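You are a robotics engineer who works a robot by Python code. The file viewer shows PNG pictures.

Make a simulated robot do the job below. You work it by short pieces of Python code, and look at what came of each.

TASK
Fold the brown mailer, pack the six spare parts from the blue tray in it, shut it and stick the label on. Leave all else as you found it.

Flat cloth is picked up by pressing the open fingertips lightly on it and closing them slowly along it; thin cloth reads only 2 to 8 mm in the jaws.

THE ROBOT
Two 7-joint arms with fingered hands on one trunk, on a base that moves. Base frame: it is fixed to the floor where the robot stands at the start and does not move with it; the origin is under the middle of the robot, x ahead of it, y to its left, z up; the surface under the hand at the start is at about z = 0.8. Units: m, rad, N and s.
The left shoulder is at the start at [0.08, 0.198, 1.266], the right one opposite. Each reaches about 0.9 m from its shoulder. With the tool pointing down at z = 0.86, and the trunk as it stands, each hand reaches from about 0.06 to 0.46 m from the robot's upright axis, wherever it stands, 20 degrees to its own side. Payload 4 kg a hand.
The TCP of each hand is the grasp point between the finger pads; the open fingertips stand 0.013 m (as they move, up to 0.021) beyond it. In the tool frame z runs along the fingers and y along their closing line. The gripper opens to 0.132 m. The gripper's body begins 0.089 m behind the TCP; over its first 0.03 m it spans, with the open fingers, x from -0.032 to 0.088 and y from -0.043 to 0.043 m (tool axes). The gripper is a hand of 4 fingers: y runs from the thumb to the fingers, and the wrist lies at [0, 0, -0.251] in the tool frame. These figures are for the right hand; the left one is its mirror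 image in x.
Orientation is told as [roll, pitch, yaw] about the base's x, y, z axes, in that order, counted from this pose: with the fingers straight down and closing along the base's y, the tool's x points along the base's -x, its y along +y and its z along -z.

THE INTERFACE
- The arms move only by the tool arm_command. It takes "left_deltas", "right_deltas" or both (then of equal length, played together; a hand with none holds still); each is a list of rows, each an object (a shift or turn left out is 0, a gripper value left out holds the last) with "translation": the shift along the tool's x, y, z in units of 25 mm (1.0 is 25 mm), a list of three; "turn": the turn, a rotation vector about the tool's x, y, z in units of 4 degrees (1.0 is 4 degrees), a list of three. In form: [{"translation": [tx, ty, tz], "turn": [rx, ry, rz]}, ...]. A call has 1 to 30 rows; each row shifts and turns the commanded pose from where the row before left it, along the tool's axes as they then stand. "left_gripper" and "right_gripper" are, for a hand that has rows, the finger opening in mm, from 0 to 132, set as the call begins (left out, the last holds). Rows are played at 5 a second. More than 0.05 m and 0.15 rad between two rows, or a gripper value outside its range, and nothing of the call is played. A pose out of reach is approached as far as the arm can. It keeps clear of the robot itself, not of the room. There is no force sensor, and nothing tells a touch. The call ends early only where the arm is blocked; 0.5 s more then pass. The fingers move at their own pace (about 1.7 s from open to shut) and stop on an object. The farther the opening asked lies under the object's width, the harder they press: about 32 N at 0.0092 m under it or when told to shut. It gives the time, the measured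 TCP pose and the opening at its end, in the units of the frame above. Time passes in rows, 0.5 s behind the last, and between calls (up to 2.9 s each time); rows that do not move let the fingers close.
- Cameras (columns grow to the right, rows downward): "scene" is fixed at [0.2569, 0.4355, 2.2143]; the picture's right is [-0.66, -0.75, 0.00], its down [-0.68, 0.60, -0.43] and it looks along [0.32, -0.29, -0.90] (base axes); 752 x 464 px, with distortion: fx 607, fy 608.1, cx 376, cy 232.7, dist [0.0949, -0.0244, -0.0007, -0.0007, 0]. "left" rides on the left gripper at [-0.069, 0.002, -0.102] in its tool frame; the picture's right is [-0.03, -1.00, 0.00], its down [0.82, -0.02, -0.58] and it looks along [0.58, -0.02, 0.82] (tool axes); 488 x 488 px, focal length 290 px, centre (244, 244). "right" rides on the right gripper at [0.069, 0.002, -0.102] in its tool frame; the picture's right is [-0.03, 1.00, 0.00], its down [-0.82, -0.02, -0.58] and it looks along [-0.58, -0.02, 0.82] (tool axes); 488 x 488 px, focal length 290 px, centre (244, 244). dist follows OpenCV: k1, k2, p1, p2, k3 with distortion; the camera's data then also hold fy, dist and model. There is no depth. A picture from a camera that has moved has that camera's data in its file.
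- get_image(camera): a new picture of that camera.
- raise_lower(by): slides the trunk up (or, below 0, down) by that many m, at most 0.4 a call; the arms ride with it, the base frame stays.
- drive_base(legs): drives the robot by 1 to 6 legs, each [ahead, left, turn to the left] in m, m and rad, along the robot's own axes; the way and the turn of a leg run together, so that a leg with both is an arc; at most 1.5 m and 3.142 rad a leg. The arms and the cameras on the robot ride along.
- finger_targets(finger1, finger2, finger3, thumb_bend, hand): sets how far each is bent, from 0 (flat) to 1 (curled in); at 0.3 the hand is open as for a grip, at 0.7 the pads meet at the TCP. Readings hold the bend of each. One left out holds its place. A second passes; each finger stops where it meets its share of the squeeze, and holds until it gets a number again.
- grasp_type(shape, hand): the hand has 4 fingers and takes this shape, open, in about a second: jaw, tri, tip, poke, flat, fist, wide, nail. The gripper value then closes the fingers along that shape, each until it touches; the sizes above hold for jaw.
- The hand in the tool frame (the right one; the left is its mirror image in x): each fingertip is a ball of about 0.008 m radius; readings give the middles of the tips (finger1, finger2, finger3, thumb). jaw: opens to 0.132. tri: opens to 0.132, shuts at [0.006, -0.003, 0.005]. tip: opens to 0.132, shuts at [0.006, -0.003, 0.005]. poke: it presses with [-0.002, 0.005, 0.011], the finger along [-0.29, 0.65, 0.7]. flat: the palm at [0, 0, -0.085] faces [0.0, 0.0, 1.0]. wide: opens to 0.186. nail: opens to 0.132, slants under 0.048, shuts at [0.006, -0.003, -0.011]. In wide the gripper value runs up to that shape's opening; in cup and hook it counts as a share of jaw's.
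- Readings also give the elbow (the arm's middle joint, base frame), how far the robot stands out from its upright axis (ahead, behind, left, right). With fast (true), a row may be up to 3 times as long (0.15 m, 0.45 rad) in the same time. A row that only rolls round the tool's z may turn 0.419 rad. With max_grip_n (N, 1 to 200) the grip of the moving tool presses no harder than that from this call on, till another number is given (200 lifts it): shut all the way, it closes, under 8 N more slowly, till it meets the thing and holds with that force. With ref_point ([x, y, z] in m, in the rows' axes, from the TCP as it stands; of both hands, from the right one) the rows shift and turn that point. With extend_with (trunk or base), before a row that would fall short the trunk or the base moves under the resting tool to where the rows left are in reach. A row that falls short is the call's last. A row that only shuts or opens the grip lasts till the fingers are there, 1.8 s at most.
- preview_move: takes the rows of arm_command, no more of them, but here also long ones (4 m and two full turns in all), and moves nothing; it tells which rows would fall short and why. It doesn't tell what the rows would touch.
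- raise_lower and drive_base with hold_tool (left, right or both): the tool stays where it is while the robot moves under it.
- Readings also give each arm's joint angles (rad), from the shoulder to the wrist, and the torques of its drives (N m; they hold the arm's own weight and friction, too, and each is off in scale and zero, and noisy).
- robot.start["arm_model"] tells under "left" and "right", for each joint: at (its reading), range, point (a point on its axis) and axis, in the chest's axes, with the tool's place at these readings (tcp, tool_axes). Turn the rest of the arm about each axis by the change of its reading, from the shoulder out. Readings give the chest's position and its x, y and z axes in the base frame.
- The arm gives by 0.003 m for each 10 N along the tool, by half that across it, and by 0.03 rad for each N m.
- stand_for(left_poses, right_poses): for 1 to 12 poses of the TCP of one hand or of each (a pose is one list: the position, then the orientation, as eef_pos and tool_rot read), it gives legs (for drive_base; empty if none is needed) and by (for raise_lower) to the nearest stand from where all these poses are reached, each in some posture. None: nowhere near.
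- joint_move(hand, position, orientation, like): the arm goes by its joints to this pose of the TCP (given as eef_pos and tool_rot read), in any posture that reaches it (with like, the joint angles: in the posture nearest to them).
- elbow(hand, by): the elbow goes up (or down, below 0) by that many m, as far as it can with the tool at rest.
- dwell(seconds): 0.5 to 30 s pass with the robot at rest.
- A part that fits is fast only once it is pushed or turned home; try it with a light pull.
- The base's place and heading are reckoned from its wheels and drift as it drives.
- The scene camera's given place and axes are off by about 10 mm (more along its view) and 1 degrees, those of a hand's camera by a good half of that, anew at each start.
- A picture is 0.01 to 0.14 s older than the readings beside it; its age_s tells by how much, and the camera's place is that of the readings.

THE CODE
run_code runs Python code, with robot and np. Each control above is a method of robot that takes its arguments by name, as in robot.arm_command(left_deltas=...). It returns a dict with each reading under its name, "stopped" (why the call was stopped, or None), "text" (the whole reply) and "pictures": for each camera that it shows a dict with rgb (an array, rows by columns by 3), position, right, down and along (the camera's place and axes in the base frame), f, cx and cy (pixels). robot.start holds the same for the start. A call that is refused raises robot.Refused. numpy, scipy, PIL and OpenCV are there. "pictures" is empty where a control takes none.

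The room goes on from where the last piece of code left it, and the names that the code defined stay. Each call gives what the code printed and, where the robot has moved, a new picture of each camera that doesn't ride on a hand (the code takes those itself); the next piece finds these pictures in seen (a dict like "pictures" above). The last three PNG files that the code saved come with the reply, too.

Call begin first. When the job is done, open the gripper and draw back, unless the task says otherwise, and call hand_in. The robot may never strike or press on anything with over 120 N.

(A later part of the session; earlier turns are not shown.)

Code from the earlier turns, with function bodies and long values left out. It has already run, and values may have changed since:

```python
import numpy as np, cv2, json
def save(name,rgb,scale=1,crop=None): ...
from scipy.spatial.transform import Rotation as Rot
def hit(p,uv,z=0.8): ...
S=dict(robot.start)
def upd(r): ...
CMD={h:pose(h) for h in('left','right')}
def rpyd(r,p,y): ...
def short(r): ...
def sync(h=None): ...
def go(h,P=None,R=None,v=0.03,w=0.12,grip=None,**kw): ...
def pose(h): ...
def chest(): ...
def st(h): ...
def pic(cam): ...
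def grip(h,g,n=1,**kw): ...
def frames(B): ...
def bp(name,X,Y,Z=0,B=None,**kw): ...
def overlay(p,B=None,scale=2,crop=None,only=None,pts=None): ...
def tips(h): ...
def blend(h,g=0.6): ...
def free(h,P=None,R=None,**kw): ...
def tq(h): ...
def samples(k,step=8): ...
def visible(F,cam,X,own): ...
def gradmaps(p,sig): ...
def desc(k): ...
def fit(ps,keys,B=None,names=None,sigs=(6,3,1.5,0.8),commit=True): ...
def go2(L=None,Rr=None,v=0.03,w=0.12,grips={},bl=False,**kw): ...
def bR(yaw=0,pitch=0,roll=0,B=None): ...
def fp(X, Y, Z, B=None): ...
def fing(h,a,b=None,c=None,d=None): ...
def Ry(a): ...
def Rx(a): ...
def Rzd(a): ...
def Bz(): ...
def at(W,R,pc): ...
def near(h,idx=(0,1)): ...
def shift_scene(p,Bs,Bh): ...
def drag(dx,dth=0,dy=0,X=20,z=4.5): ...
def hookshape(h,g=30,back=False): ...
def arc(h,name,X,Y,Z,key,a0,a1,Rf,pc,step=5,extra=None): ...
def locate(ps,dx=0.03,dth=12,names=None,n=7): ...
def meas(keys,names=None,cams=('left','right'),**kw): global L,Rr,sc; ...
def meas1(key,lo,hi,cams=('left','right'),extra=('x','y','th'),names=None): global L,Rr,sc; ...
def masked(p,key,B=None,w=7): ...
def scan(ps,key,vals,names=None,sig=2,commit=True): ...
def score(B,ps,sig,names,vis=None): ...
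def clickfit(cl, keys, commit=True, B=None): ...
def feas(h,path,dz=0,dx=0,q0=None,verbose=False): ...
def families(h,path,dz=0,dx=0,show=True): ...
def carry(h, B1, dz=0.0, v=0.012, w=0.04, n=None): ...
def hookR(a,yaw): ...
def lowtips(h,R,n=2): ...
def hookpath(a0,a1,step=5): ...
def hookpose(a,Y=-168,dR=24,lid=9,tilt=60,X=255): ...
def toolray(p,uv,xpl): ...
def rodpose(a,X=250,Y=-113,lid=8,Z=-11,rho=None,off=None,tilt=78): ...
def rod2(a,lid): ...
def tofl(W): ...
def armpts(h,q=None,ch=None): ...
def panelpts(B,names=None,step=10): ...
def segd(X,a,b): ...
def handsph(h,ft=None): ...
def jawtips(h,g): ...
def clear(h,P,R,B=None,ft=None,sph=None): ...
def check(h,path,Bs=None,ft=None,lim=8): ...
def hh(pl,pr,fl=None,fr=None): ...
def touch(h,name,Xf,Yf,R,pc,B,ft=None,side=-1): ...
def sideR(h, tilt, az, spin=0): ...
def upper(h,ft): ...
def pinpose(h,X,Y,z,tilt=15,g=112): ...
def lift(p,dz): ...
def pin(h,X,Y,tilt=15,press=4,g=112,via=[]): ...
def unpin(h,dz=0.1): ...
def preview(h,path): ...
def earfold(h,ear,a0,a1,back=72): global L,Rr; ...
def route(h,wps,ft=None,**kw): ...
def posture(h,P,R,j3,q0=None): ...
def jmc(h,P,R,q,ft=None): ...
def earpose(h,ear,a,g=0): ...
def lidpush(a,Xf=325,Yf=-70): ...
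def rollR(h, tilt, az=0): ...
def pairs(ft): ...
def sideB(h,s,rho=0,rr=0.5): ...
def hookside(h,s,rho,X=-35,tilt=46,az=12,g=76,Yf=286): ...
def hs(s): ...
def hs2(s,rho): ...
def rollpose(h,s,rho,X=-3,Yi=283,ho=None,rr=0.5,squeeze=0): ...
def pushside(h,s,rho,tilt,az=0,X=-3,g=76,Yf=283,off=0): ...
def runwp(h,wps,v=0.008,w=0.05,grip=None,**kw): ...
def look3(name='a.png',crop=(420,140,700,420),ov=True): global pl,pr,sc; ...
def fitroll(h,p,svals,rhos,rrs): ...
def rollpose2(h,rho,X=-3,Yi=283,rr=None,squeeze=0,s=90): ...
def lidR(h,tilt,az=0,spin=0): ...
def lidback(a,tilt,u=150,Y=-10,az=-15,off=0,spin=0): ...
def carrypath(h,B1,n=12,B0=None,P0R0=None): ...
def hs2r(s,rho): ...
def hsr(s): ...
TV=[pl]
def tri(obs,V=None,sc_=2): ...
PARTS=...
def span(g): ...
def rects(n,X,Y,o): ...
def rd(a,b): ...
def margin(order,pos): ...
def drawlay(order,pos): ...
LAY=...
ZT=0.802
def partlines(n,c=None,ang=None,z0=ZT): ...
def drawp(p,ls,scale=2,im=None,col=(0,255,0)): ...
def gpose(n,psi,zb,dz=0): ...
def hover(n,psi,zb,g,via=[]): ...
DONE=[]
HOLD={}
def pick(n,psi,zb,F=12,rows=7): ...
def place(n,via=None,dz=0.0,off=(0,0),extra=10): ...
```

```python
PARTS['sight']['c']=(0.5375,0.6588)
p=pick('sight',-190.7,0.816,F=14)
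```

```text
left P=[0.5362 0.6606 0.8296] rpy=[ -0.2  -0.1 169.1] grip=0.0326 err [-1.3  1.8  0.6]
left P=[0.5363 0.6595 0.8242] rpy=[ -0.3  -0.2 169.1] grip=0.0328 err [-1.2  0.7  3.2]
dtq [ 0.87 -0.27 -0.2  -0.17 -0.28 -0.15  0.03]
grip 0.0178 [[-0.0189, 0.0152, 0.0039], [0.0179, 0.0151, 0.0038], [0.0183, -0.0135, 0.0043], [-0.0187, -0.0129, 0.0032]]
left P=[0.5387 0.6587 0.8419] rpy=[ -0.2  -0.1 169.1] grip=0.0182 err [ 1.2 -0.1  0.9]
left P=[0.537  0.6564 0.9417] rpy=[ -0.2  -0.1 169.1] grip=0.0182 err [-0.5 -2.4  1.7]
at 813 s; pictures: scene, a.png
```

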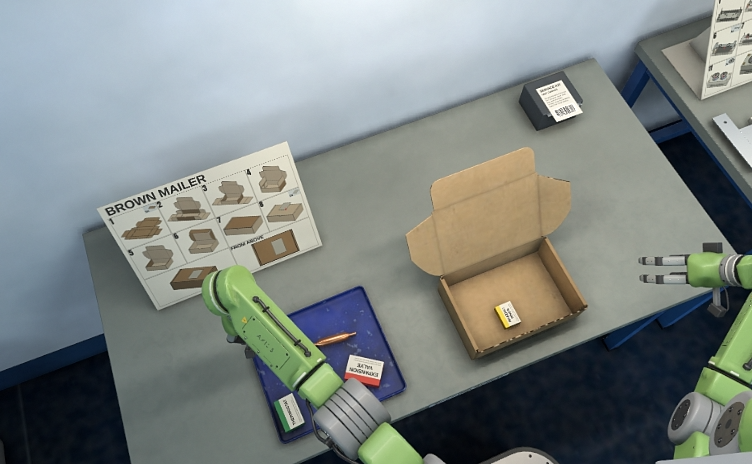

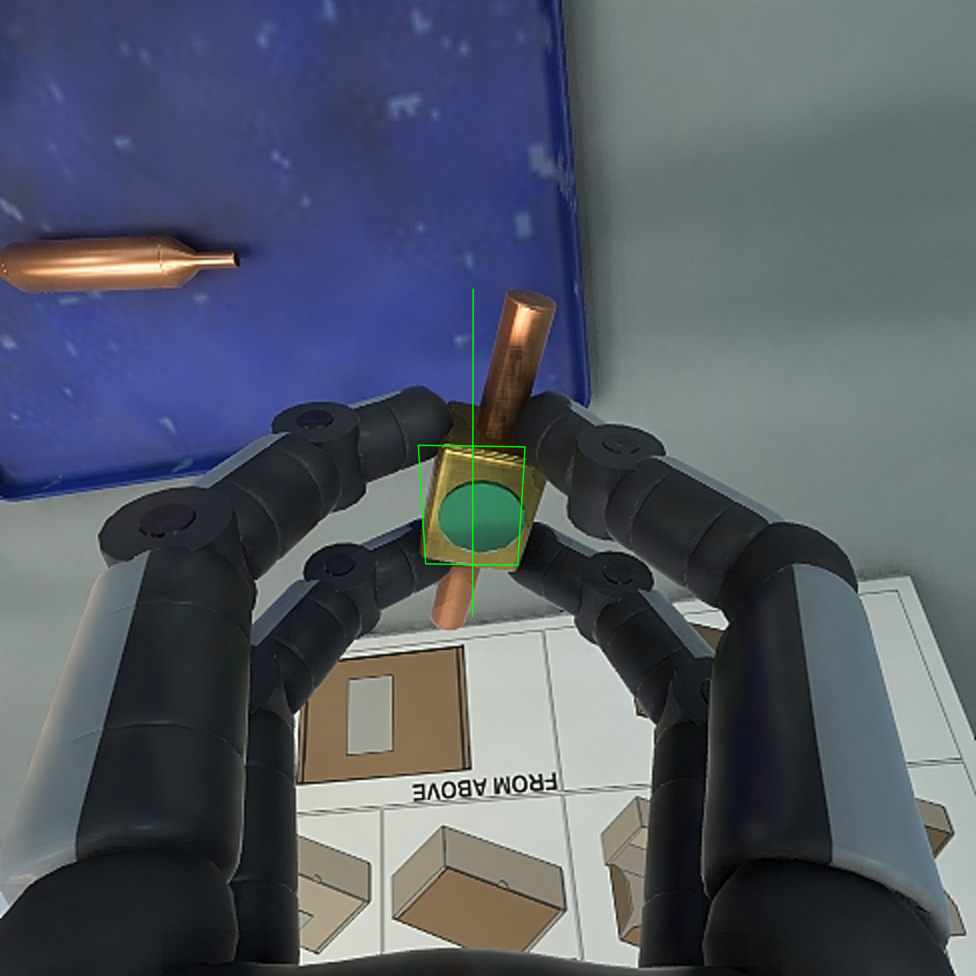

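```python
LAY['sight']=(-31,-58,-82); HOLD['z']=0.0195
place('sight',via=[(np.array([0.47,0.50,0.945]),rpyd(0,0,-160)),(np.array([0.41,0.30,0.945]),rpyd(0,0,-120))],extra=11)
```

```text
clearance left 31 {}
left P=[0.3872 0.0369 0.8557] rpy=[  0.3  -0.1 -83. ] grip=0.0186 err [-0.2  0.6 -0.8] [-0.77  0.48  0.87  0.24  0.61 -1.92  1.52]
left P=[0.3877 0.0382 0.8301] rpy=[  0.2   0.1 -82.4] grip=0.0186 err [0.3 1.9 0.6]
left P=[0.3882 0.0383 0.8209] rpy=[  0.2   0.1 -82.4] grip=0.0186 err [ 0.8  2.  -0.6]
dtq [ 0.    0.06  0.39 -0.26  0.08 -0.11  0.05]
left P=[0.3886 0.0369 0.8512] rpy=[  0.2  -0.1 -82.4] grip=0.0335 err [ 1.3  0.7 -0.3]
left P=[0.3888 0.0358 0.929 ] rpy=[  0.    0.1 -82.5] grip=0.0335 err [ 1.4 -0.4 -1. ]
at 827 s; pictures: scene, b.png, a.png
```

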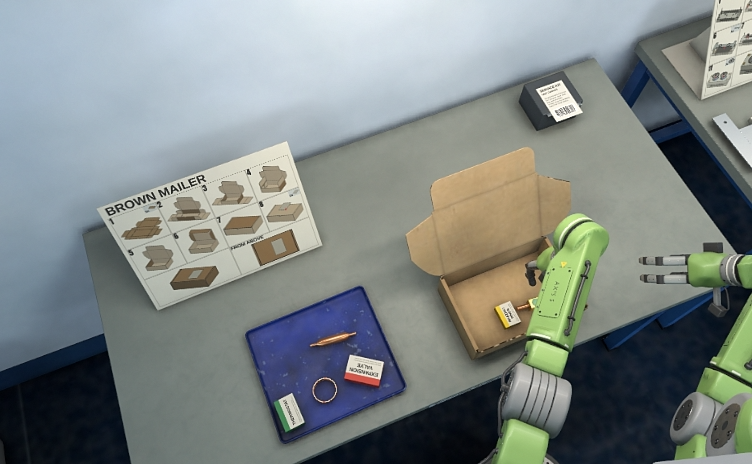

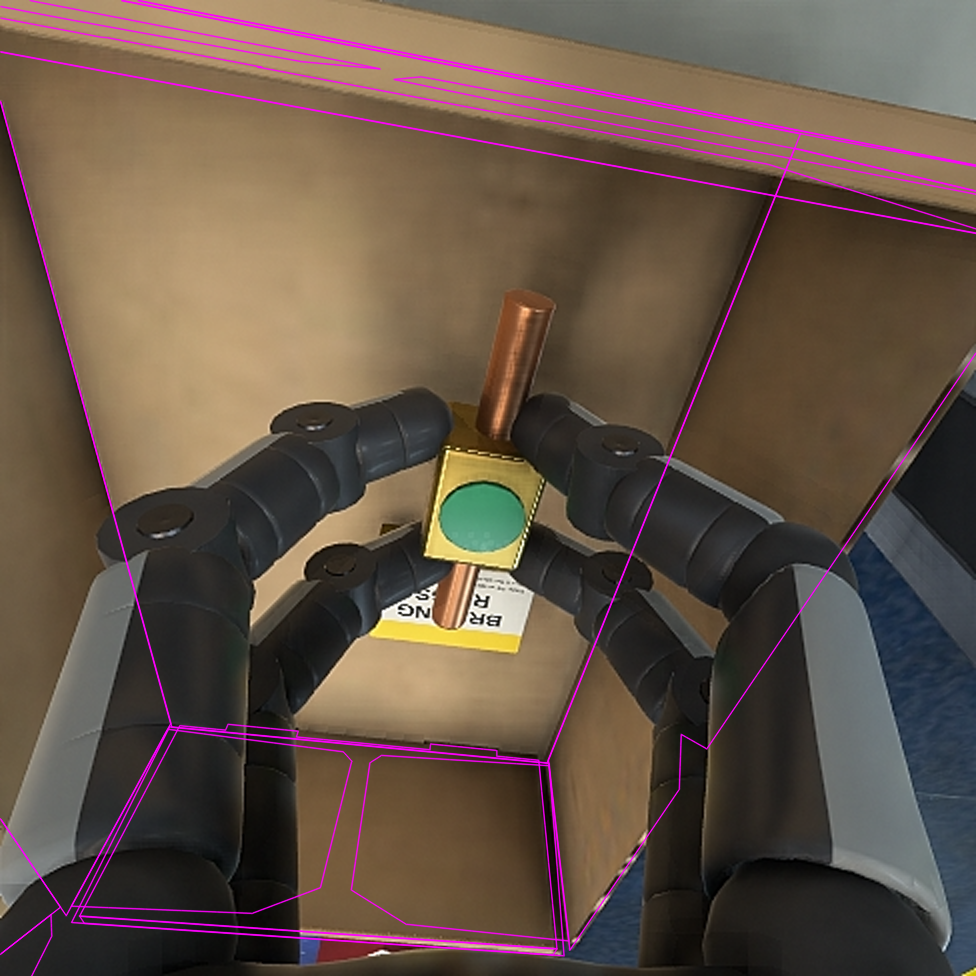

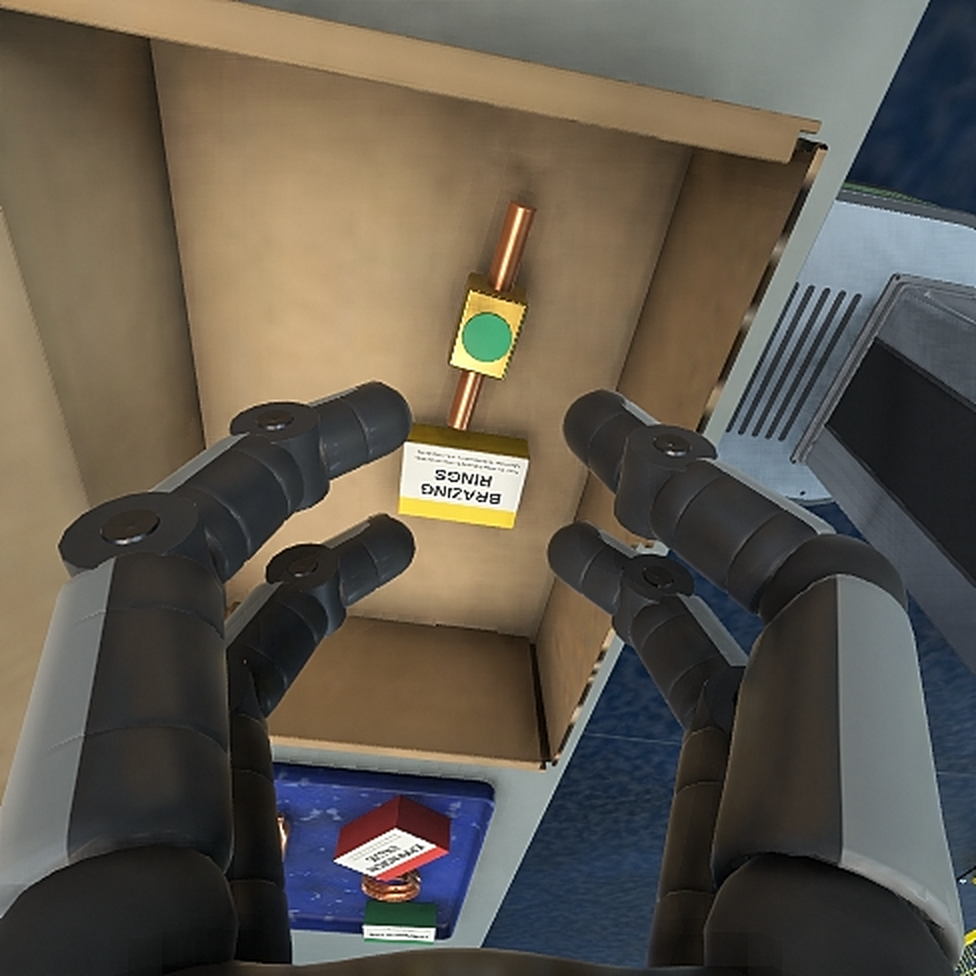

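```python
for n in ('coil','green','red','drier'):
    X,Y,psi=LAY[n]; print(n,[ (round(w,4),Q[-1].round(2)) for w,Q in [feas('left',[(fp(X,Y,z),Bz()@rpyd(0,0,psi)) for z in (138,15)])]])
p=hover('coil',-90,0.8115,58,via=[(np.array([0.39,0.30,0.95]),rpyd(0,0,-90))])
```

```text
coil [(np.float64(0.0203), array([-0.73,  1.3 , -0.26,  0.24,  0.43, -1.5 ,  1.16]))]
green [(np.float64(0.0), array([-0.55,  0.06,  1.07,  0.47,  0.64, -1.96,  1.19]))]
red [(np.float64(0.0), array([-0.52,  0.53,  0.46,  0.62,  0.64, -1.97, -0.41]))]
drier [(np.float64(0.0), array([-0.65,  0.74,  0.28,  0.5 ,  0.58, -1.84, -0.35]))]
  clearance left 22 {}
left P=[0.3894 0.573  0.8517] rpy=[ -0.1  -0.1 -90. ] grip=0.0579 err [-1.8  2.5  0.2] [ 0.35 -0.25  1.25  0.78  0.8  -2.24  0.45]
at 832 s; pictures: scene, a.png
```

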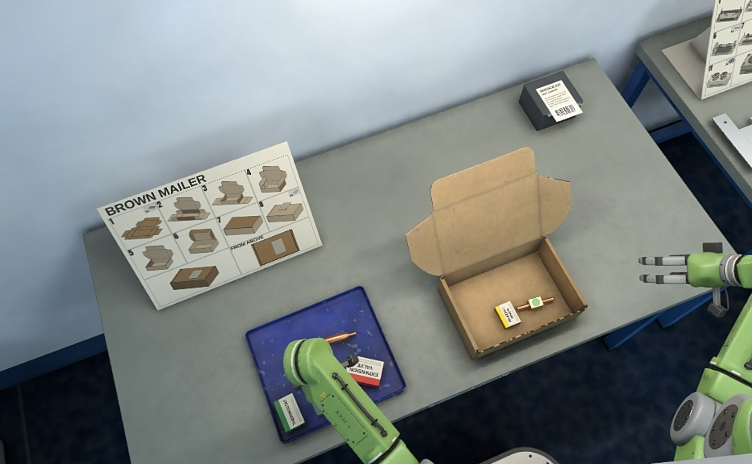

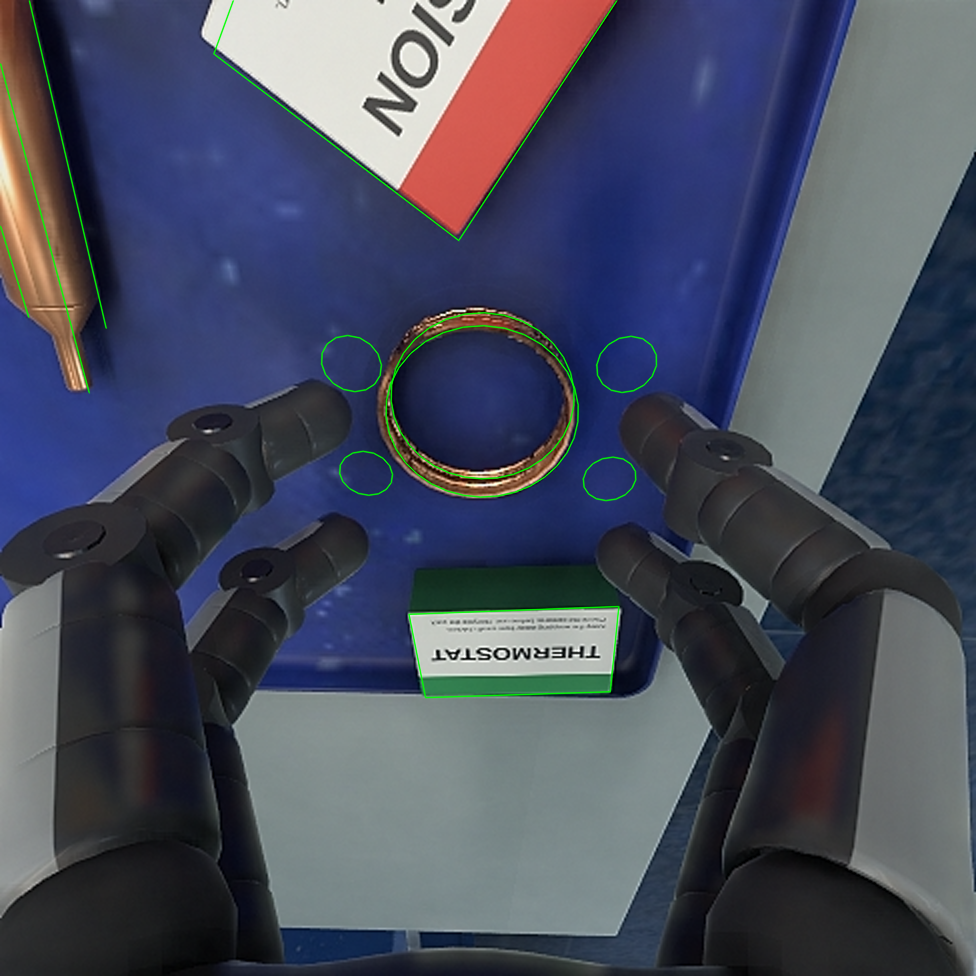

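```python
PARTS['coil']['c']=(0.3925,0.570)
for dz in (-0.05,-0.08):
    X,Y,psi=LAY['coil']; w,Q=feas('left',[gpose('coil',-90,0.81),gpose('coil',-90,0.935),(np.array([0.41,0.33,0.94]),rpyd(0,0,-90))]+[(fp(X,Y,z),Bz()@rpyd(0,0,psi)) for z in (138,15)],dz); print(dz,round(w,4)); print(Q.round(2))
r=upd(robot.raise_lower(by=-0.06,hold_tool='both')); short(r); sync(); print(chest()[0],st('left'),st('right'))
p=pick('coil',-90,0.8108,F=10)
```

```text
-0.05 0.0
[[ 0.34 -0.24  1.28  0.76  0.82 -2.27  0.49]
 [ 0.34 -0.2   1.61  0.61  1.18 -2.73  0.84]
 [-0.22 -0.16  1.55  0.65  1.22 -2.78  1.45]
 [-0.74  0.99  0.43  0.34  0.78 -2.21  1.51]
 [-0.74  1.11  0.01  0.35  0.55 -1.78  1.28]]
-0.08 0.0161
[[ 0.34 -0.25  1.37  0.74  0.89 -2.37  0.55]
 [ 0.34 -0.13  1.61  0.59  1.25 -2.81  0.91]
 [-0.22 -0.11  1.61  0.56  1.25 -2.81  1.48]
 [-0.74  1.02  0.47  0.33  0.84 -2.29  1.57]
 [-0.74  1.02  0.15  0.41  0.63 -1.94  1.36]]
[-0.0892  0.229   1.243 ] left P=[0.389  0.5723 0.852 ] rpy=[ -0.1  -0.1 -90. ] grip=0.0579 right P=[ 0.3236 -0.1873  0.9715] rpy=[ 25.  -24.5 -20.1] grip=0.0691
left P=[0.3914 0.5686 0.8227] rpy=[ -0.1   0.  -90. ] grip=0.0579 err [-1.1 -1.4 -1.1]
left P=[0.3936 0.5694 0.8174] rpy=[  0.1   0.1 -89.9] grip=0.0581 err [ 1.1 -0.6  1.6]
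dtq [ 1.07 -3.98 -2.09 -1.61 -0.11 -0.1  -0.02]
grip 0.0392 [[-0.0174, 0.0263, 0.0042], [0.0183, 0.0278, 0.0039], [0.0185, -0.0234, 0.0042], [-0.0183, -0.0256, 0.0047]]
left P=[0.392  0.5687 0.8346] rpy=[ -0.1   0.1 -89.9] grip=0.0388 err [-0.5 -1.3 -1.2]
left P=[0.3929 0.5679 0.9389] rpy=[ -0.1  -0.1 -90. ] grip=0.0388 err [ 0.4 -2.1 -1.1]
at 841 s; pictures: scene, a.png
```

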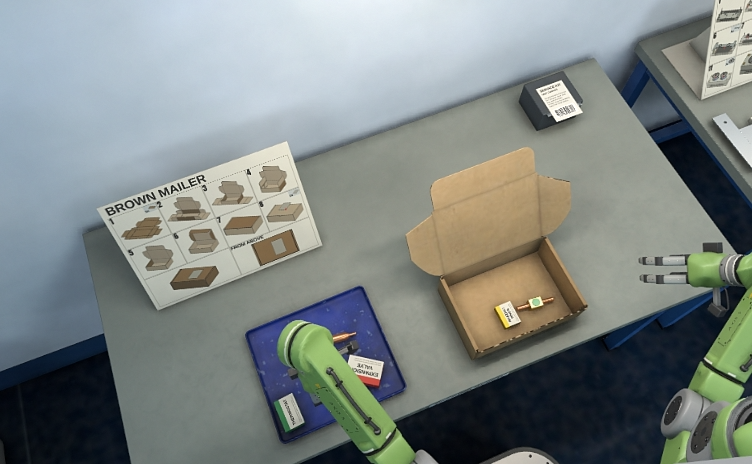

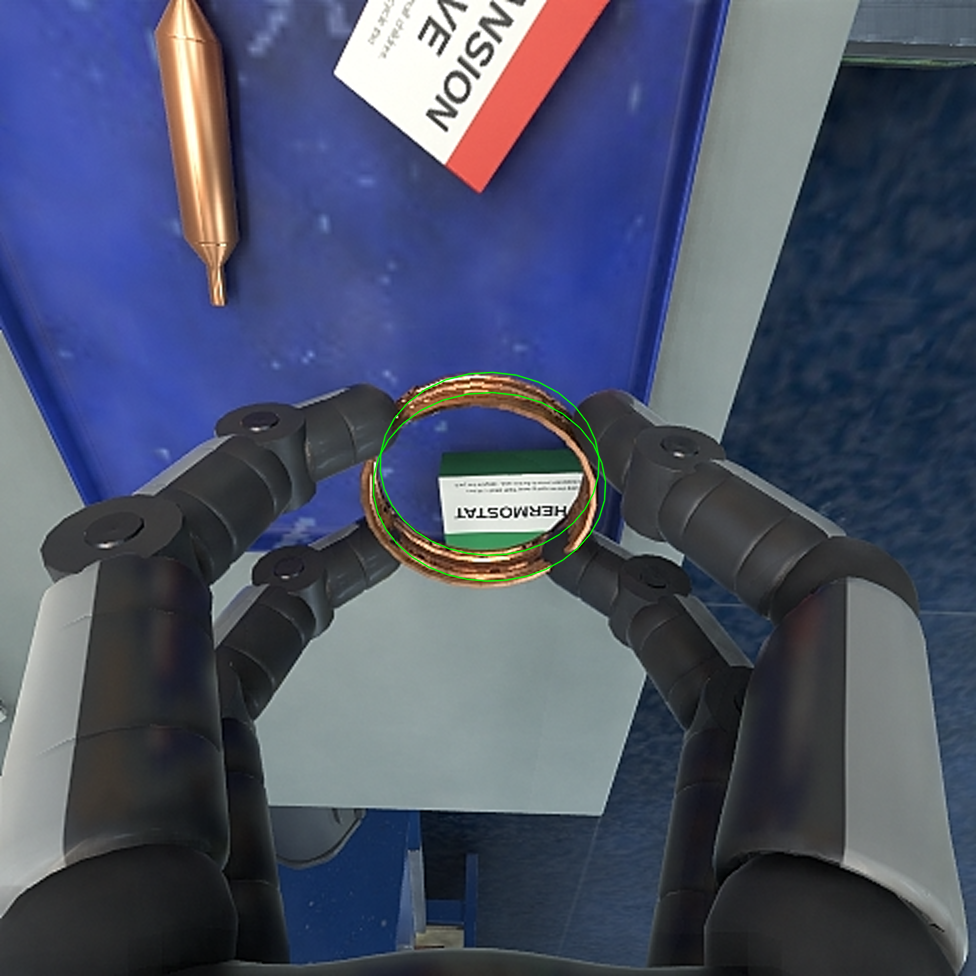

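```python
LAY['coil']=(27,-81,-90)
print(HOLD)
place('coil',via=[(np.array([0.42,0.45,0.935]),rpyd(0,0,-90)),(np.array([0.42,0.25,0.935]),rpyd(0,0,-90))],extra=10)
```

```text
{'n': 'coil', 'z': np.float64(0.014499999999999957)}
  clearance left 27 {}
left P=[0.4442 0.012  0.8505] rpy=[  0.2   0.2 -90.8] grip=0.0387 err [-0.9 -0.6 -1. ] [-0.74  0.94  0.41  0.26  0.64 -1.96  1.37]
left P=[0.4474 0.0129 0.8247] rpy=[ -0.2  -0.1 -90.9] grip=0.0387 err [2.3 0.3 0.2]
left P=[0.4451 0.0134 0.8166] rpy=[ -0.2  -0.1 -90.9] grip=0.0387 err [-0.   0.8  0.1]
dtq [ 0.   -0.48 -0.08 -0.19  0.02  0.   -0.01]
left P=[0.4443 0.0136 0.8468] rpy=[ -0.1  -0.1 -90.9] grip=0.0544 err [-0.9  1.   0.3]
left P=[0.4441 0.0143 0.9314] rpy=[ -0.1  -0.2 -90.9] grip=0.0544 err [-1.   1.7  1.4]
at 854 s; pictures: scene, b.png, a.png
```

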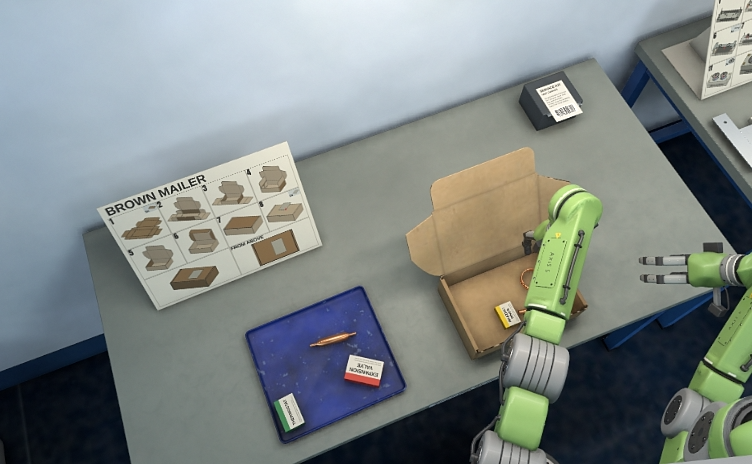

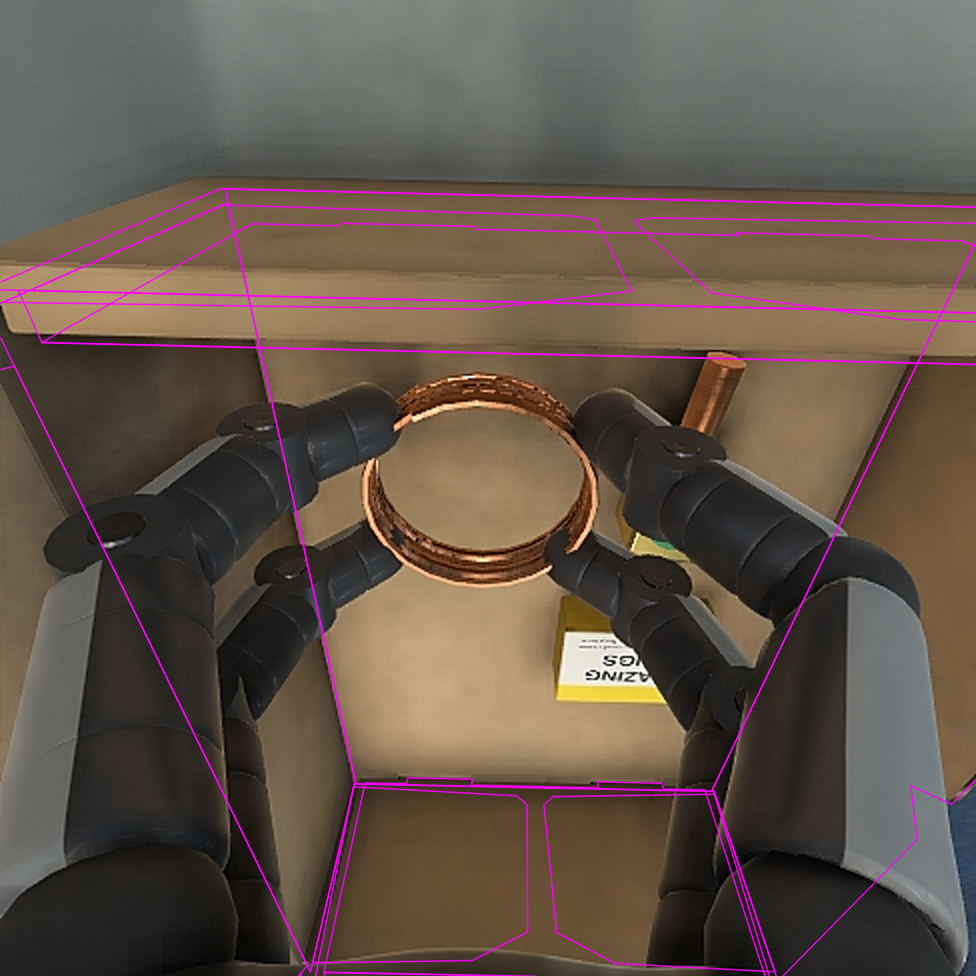

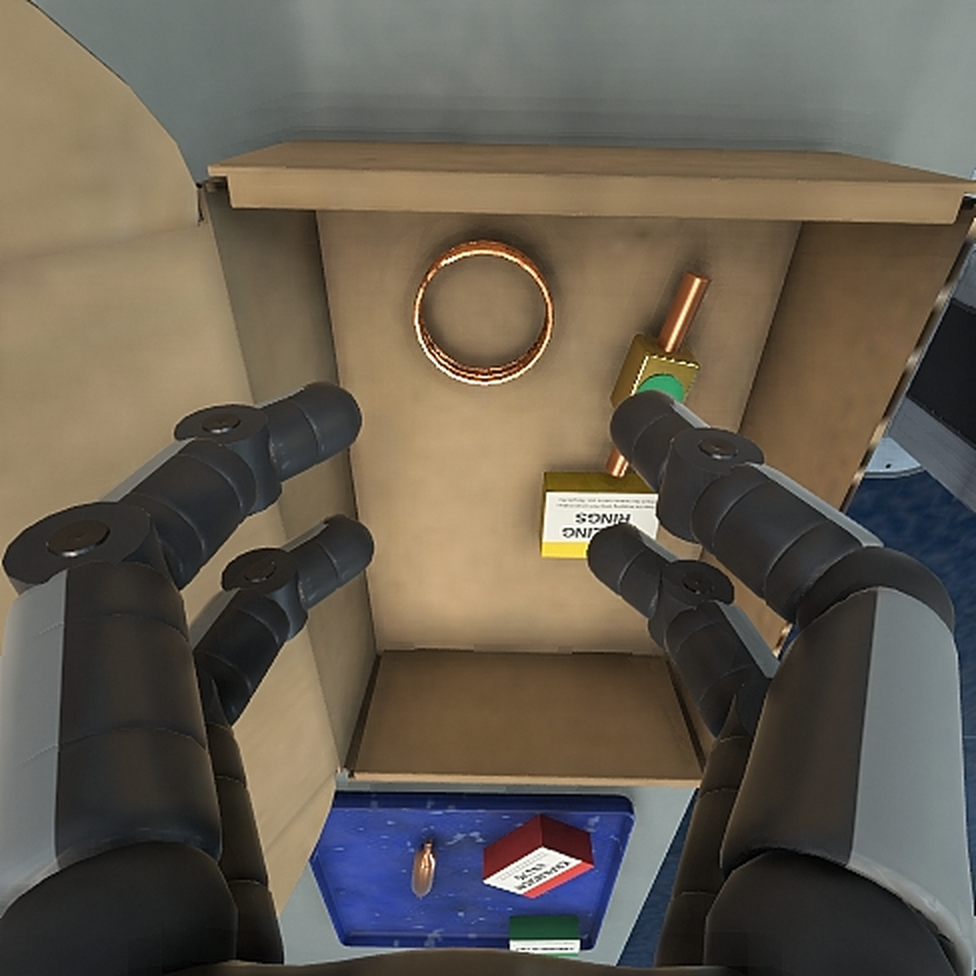

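```python
p=hover('green',-175.3,0.822,52,via=[(np.array([0.42,0.25,0.935]),rpyd(0,0,-100)),(np.array([0.42,0.48,0.93]),rpyd(0,0,-150))])
TV.append(p)
```

```text
clearance left 26 {}
left P=[0.3765 0.6603 0.8596] rpy=[  -0.2    0.1 -174.9] grip=0.0524 err [-1.2  0.7 -2.4] [ 0.55 -0.12  1.32  0.71  0.95 -2.46 -1.07]
at 860 s; pictures: scene, a.png
```

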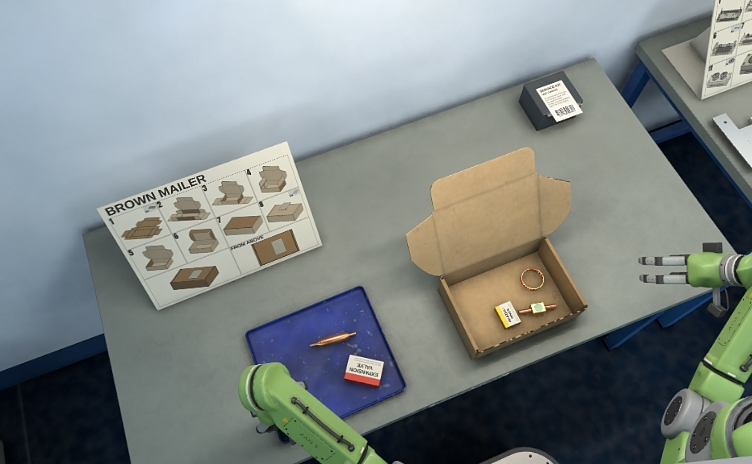

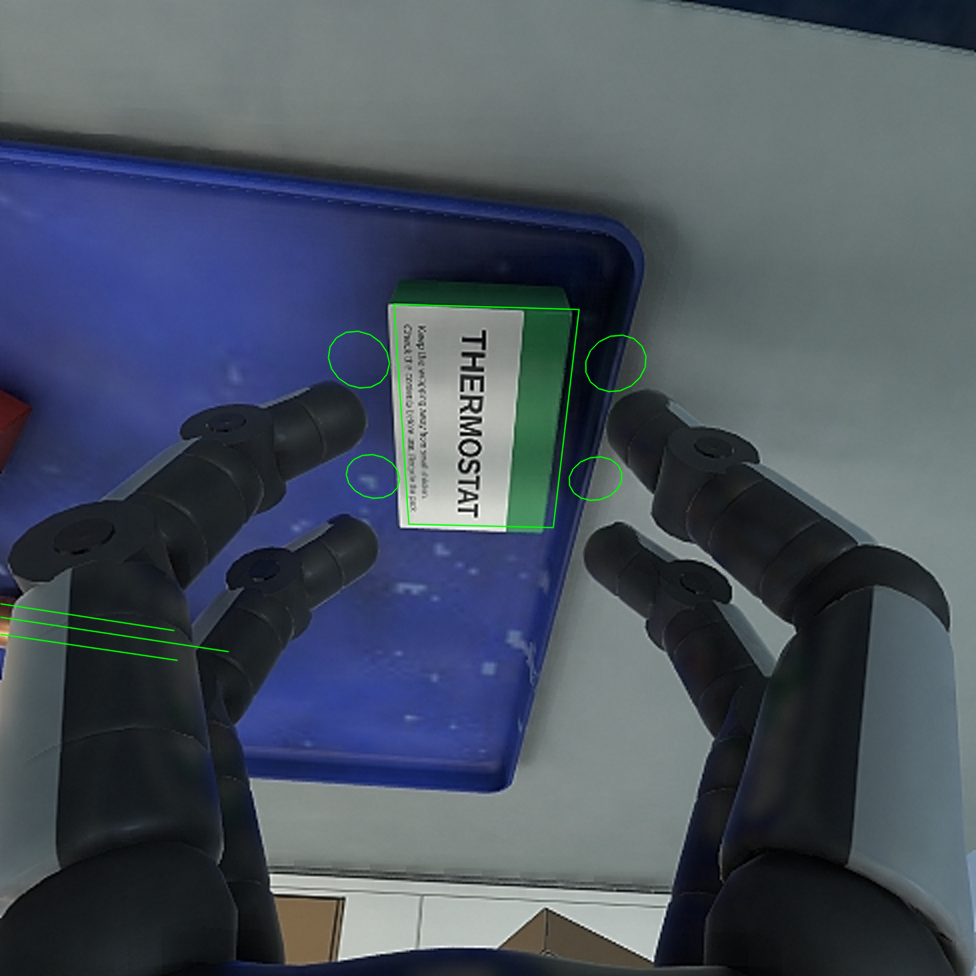

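```python
c=np.array([0.378,0.6575]); R=rpyd(0,0,-175.3); u=Rzd(4.7)[:,1]
grip('left',64,2)
P=np.r_[c,0.8218+0.005]-u*0.006
go('left',P+[0,0,0.01],R,v=0.012); t0=tq('left'); go('left',P,R,v=0.004); print(tq('left')-t0)
runwp('left',[(P-u*0.014,R),(P-u*0.026-[0,0,0.004],R)],v=0.004)
p=pic('left'); cn=c-u[:2]*0.023; PARTS['green']['c']=tuple(cn)
save('a.png',drawp(p,partlines('green')))
```

```text
left P=[0.3779 0.6512 0.8367] rpy=[  -0.1    0.  -175.6] grip=0.0630 err [-0.6 -0.3 -0.1]
left P=[0.3784 0.6516 0.8302] rpy=[  -0.4    0.1 -175.5] grip=0.0628 err [-0.1  0.1  3.4]
[-0.27 -2.35 -2.11 -1.07  0.02 -0.03 -0.06]
left P=[0.3799 0.6247 0.823 ] rpy=[   0.3    0.1 -175.5] grip=0.0639 err [-0.7 -0.9  0.2] [ 0.48 -0.18  1.25  0.78  0.88 -2.35 -1.09] [-0.45 14.9  11.8   6.03  0.08  0.06 -0.07]
at 864 s; pictures: scene, a.png
```

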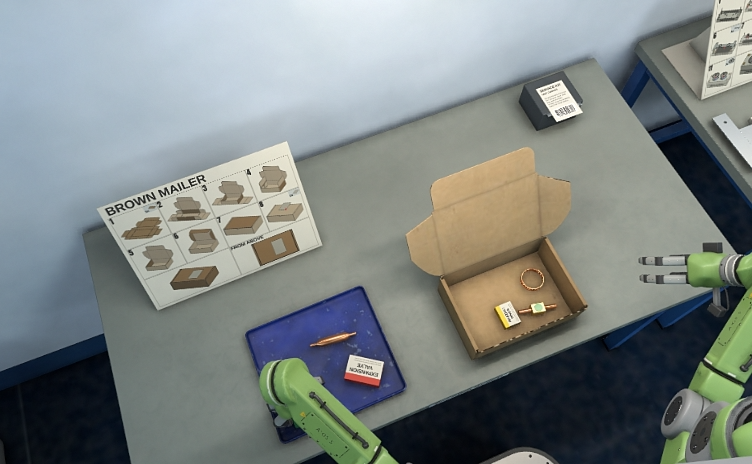

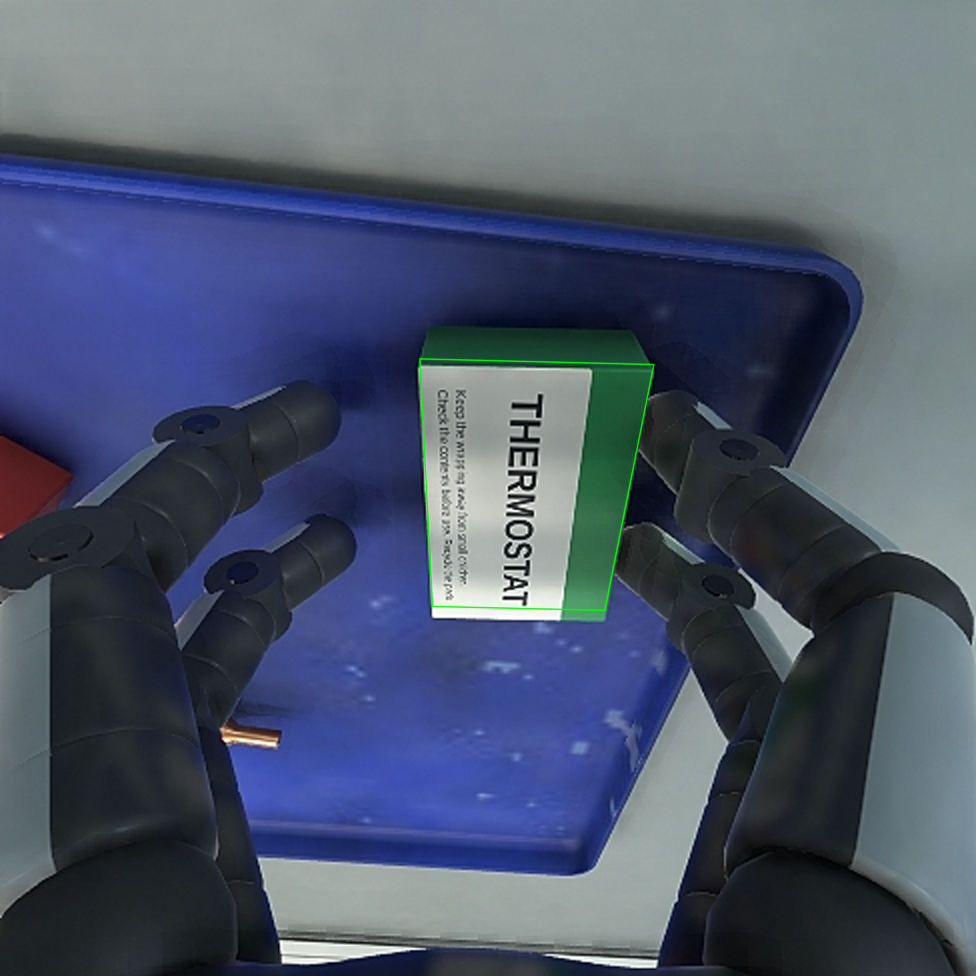

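```python
PARTS['green']['c']=tuple(cn+[0.0015,0])
runwp('left',[(CMD['left'][0]+u*0.005,R)],v=0.005)
grip('left',55,2)
p=pick('green',-175.3,0.8145)
```

```text
left P=[0.3812 0.6301 0.823 ] rpy=[   0.3    0.1 -175.5] grip=0.0635 err [ 0.9 -0.5  0.2] [ 0.49 -0.17  1.25  0.78  0.88 -2.35 -1.1 ] [ 0.6  14.74 11.5   6.    0.13 -0.12  0.  ]
left P=[0.3825 0.6359 0.8285] rpy=[   0.3    0.1 -175.5] grip=0.0557 err [1.1 1.3 1. ]
left P=[0.382  0.6351 0.8199] rpy=[   0.4    0.1 -175.5] grip=0.0556 err [0.6 0.5 0.4]
dtq [-0.7   0.81  0.24  0.35 -0.02  0.14  0.01]
grip 0.0406 [[-0.018, 0.0282, 0.0051], [0.0183, 0.0284, 0.0045], [0.0172, -0.0273, 0.0049], [-0.0201, -0.0268, 0.0041]]
left P=[0.3821 0.6336 0.8393] rpy=[   0.3    0.1 -175.5] grip=0.0406 err [ 0.8 -0.9 -0.2]
left P=[0.3826 0.634  0.941 ] rpy=[   0.3    0.1 -175.5] grip=0.0402 err [ 1.3 -0.6  1. ]
at 872 s; pictures: scene, a.png
```

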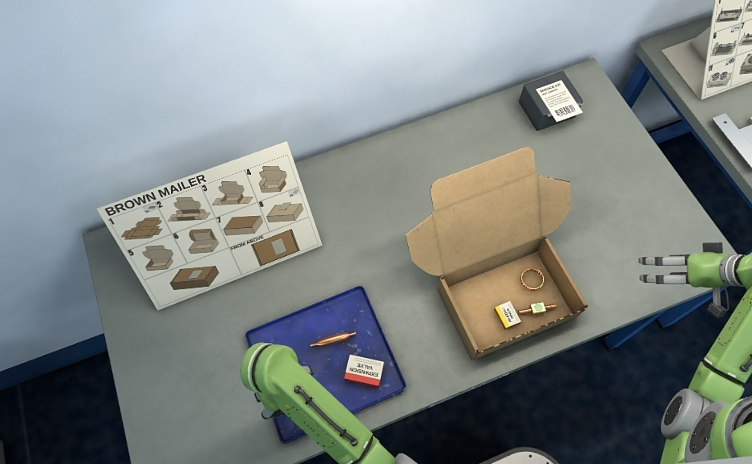

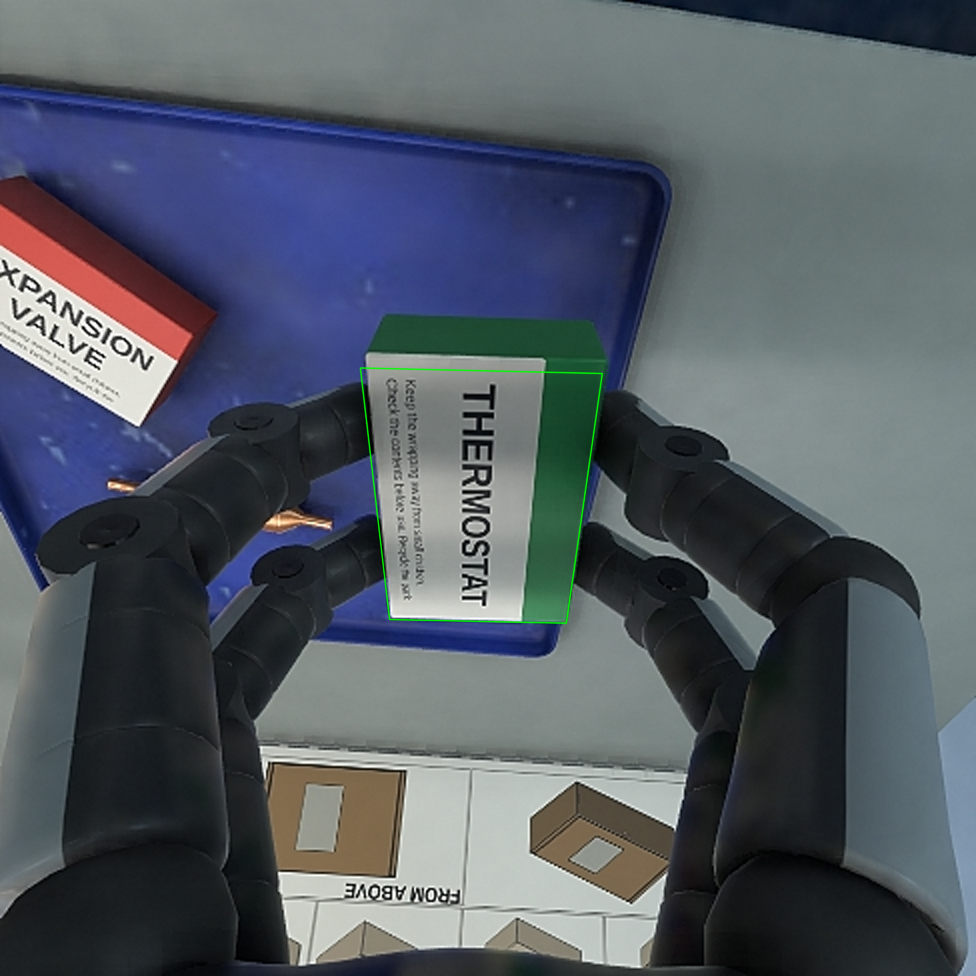

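```python
LAY['green']=(-22,76,-90)
place('green',via=[(np.array([0.42,0.50,0.935]),rpyd(0,0,-140)),(np.array([0.42,0.30,0.935]),rpyd(0,0,-100))],extra=8)
```

```text
clearance left 25 {}
left P=[0.3987 0.1703 0.8552] rpy=[  0.1   0.1 -90.8] grip=0.0403 err [0.7 0.1 0.3] [-0.56  0.04  1.32  0.48  0.85 -2.31  1.4 ]
left P=[0.3979 0.1696 0.8283] rpy=[ -0.1   0.2 -90.8] grip=0.0403 err [-0.1 -0.6  0.4]
left P=[0.3978 0.1701 0.8191] rpy=[ -0.1   0.1 -90.8] grip=0.0403 err [-0.2 -0.1 -0.8]
dtq [-0.45  1.2  -0.33 -0.31 -0.01  0.11 -0.09]
left P=[0.3982 0.1703 0.8503] rpy=[  0.    0.  -90.4] grip=0.0533 err [0.3 0.2 0.4]
left P=[0.3994 0.1702 0.9294] rpy=[ -0.    0.1 -90.4] grip=0.0535 err [ 1.5  0.  -0.6]
at 884 s; pictures: scene, b.png, a.png
```

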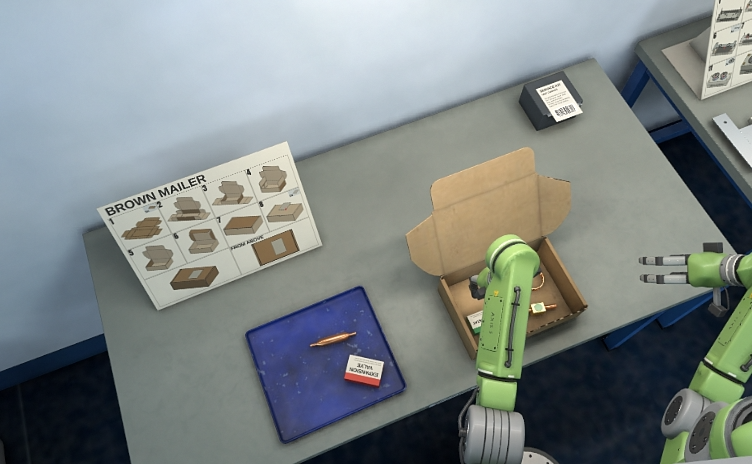

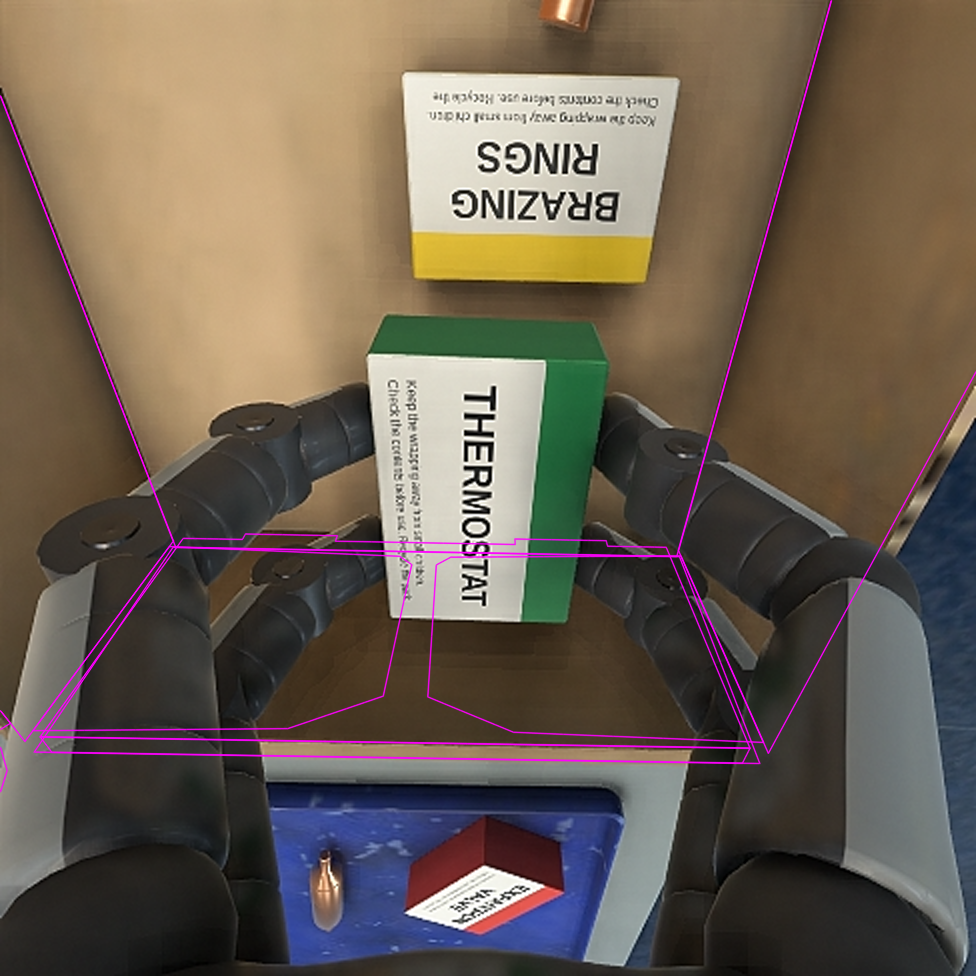

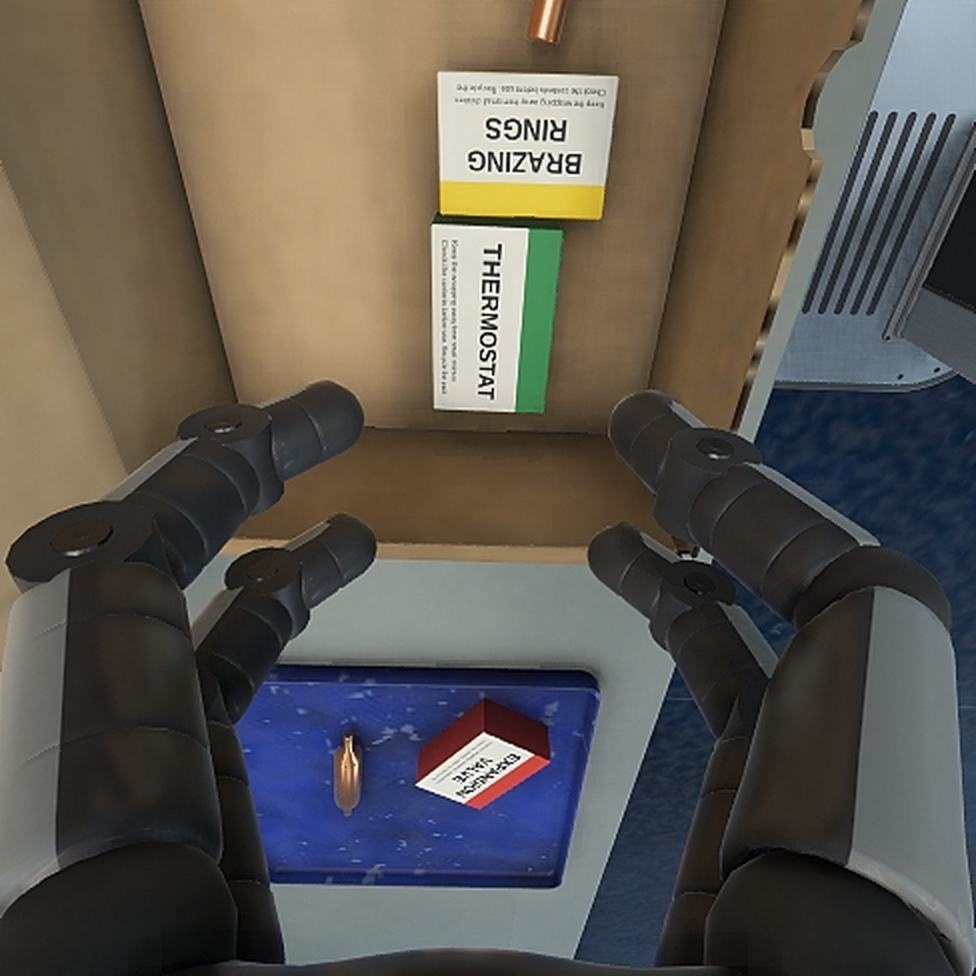

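```python
pg=pic('left')
print('green rear edge',tofl(hit(pg,np.array([[431,224],[434,408],[562,229],[544,412]])/2-0.25,0.823)).round(1),'yellow',tofl(hit(pg,np.array([[438,72],[441,213],[619,77],[603,219]])/2-0.25,0.818)).round(1))
PARTS['red']['c']=(0.3968,0.4716)
p=hover('red',-124.8,0.815,68,via=[(np.array([0.41,0.32,0.93]),rpyd(0,0,-105))])
```

```text
green rear edge [[ -0.6  36.6  21. ]
 [  0.3 106.9  21. ]
 [-45.4  36.9  21. ]
 [-45.1 107.4  21. ]] yellow [[ -3.6  -5.6  16. ]
 [ -3.7  34.   16. ]
 [-59.   -5.9  16. ]
 [-59.9  34.3  16. ]]
  clearance left 15 {}
left P=[0.3954 0.4709 0.8549] rpy=[   0.1   -0.1 -124.7] grip=0.0675 err [-1.4 -0.7 -0.1] [ 0.12 -0.32  1.41  0.88  1.05 -2.58  0.33]
at 887 s; pictures: scene, a.png
```

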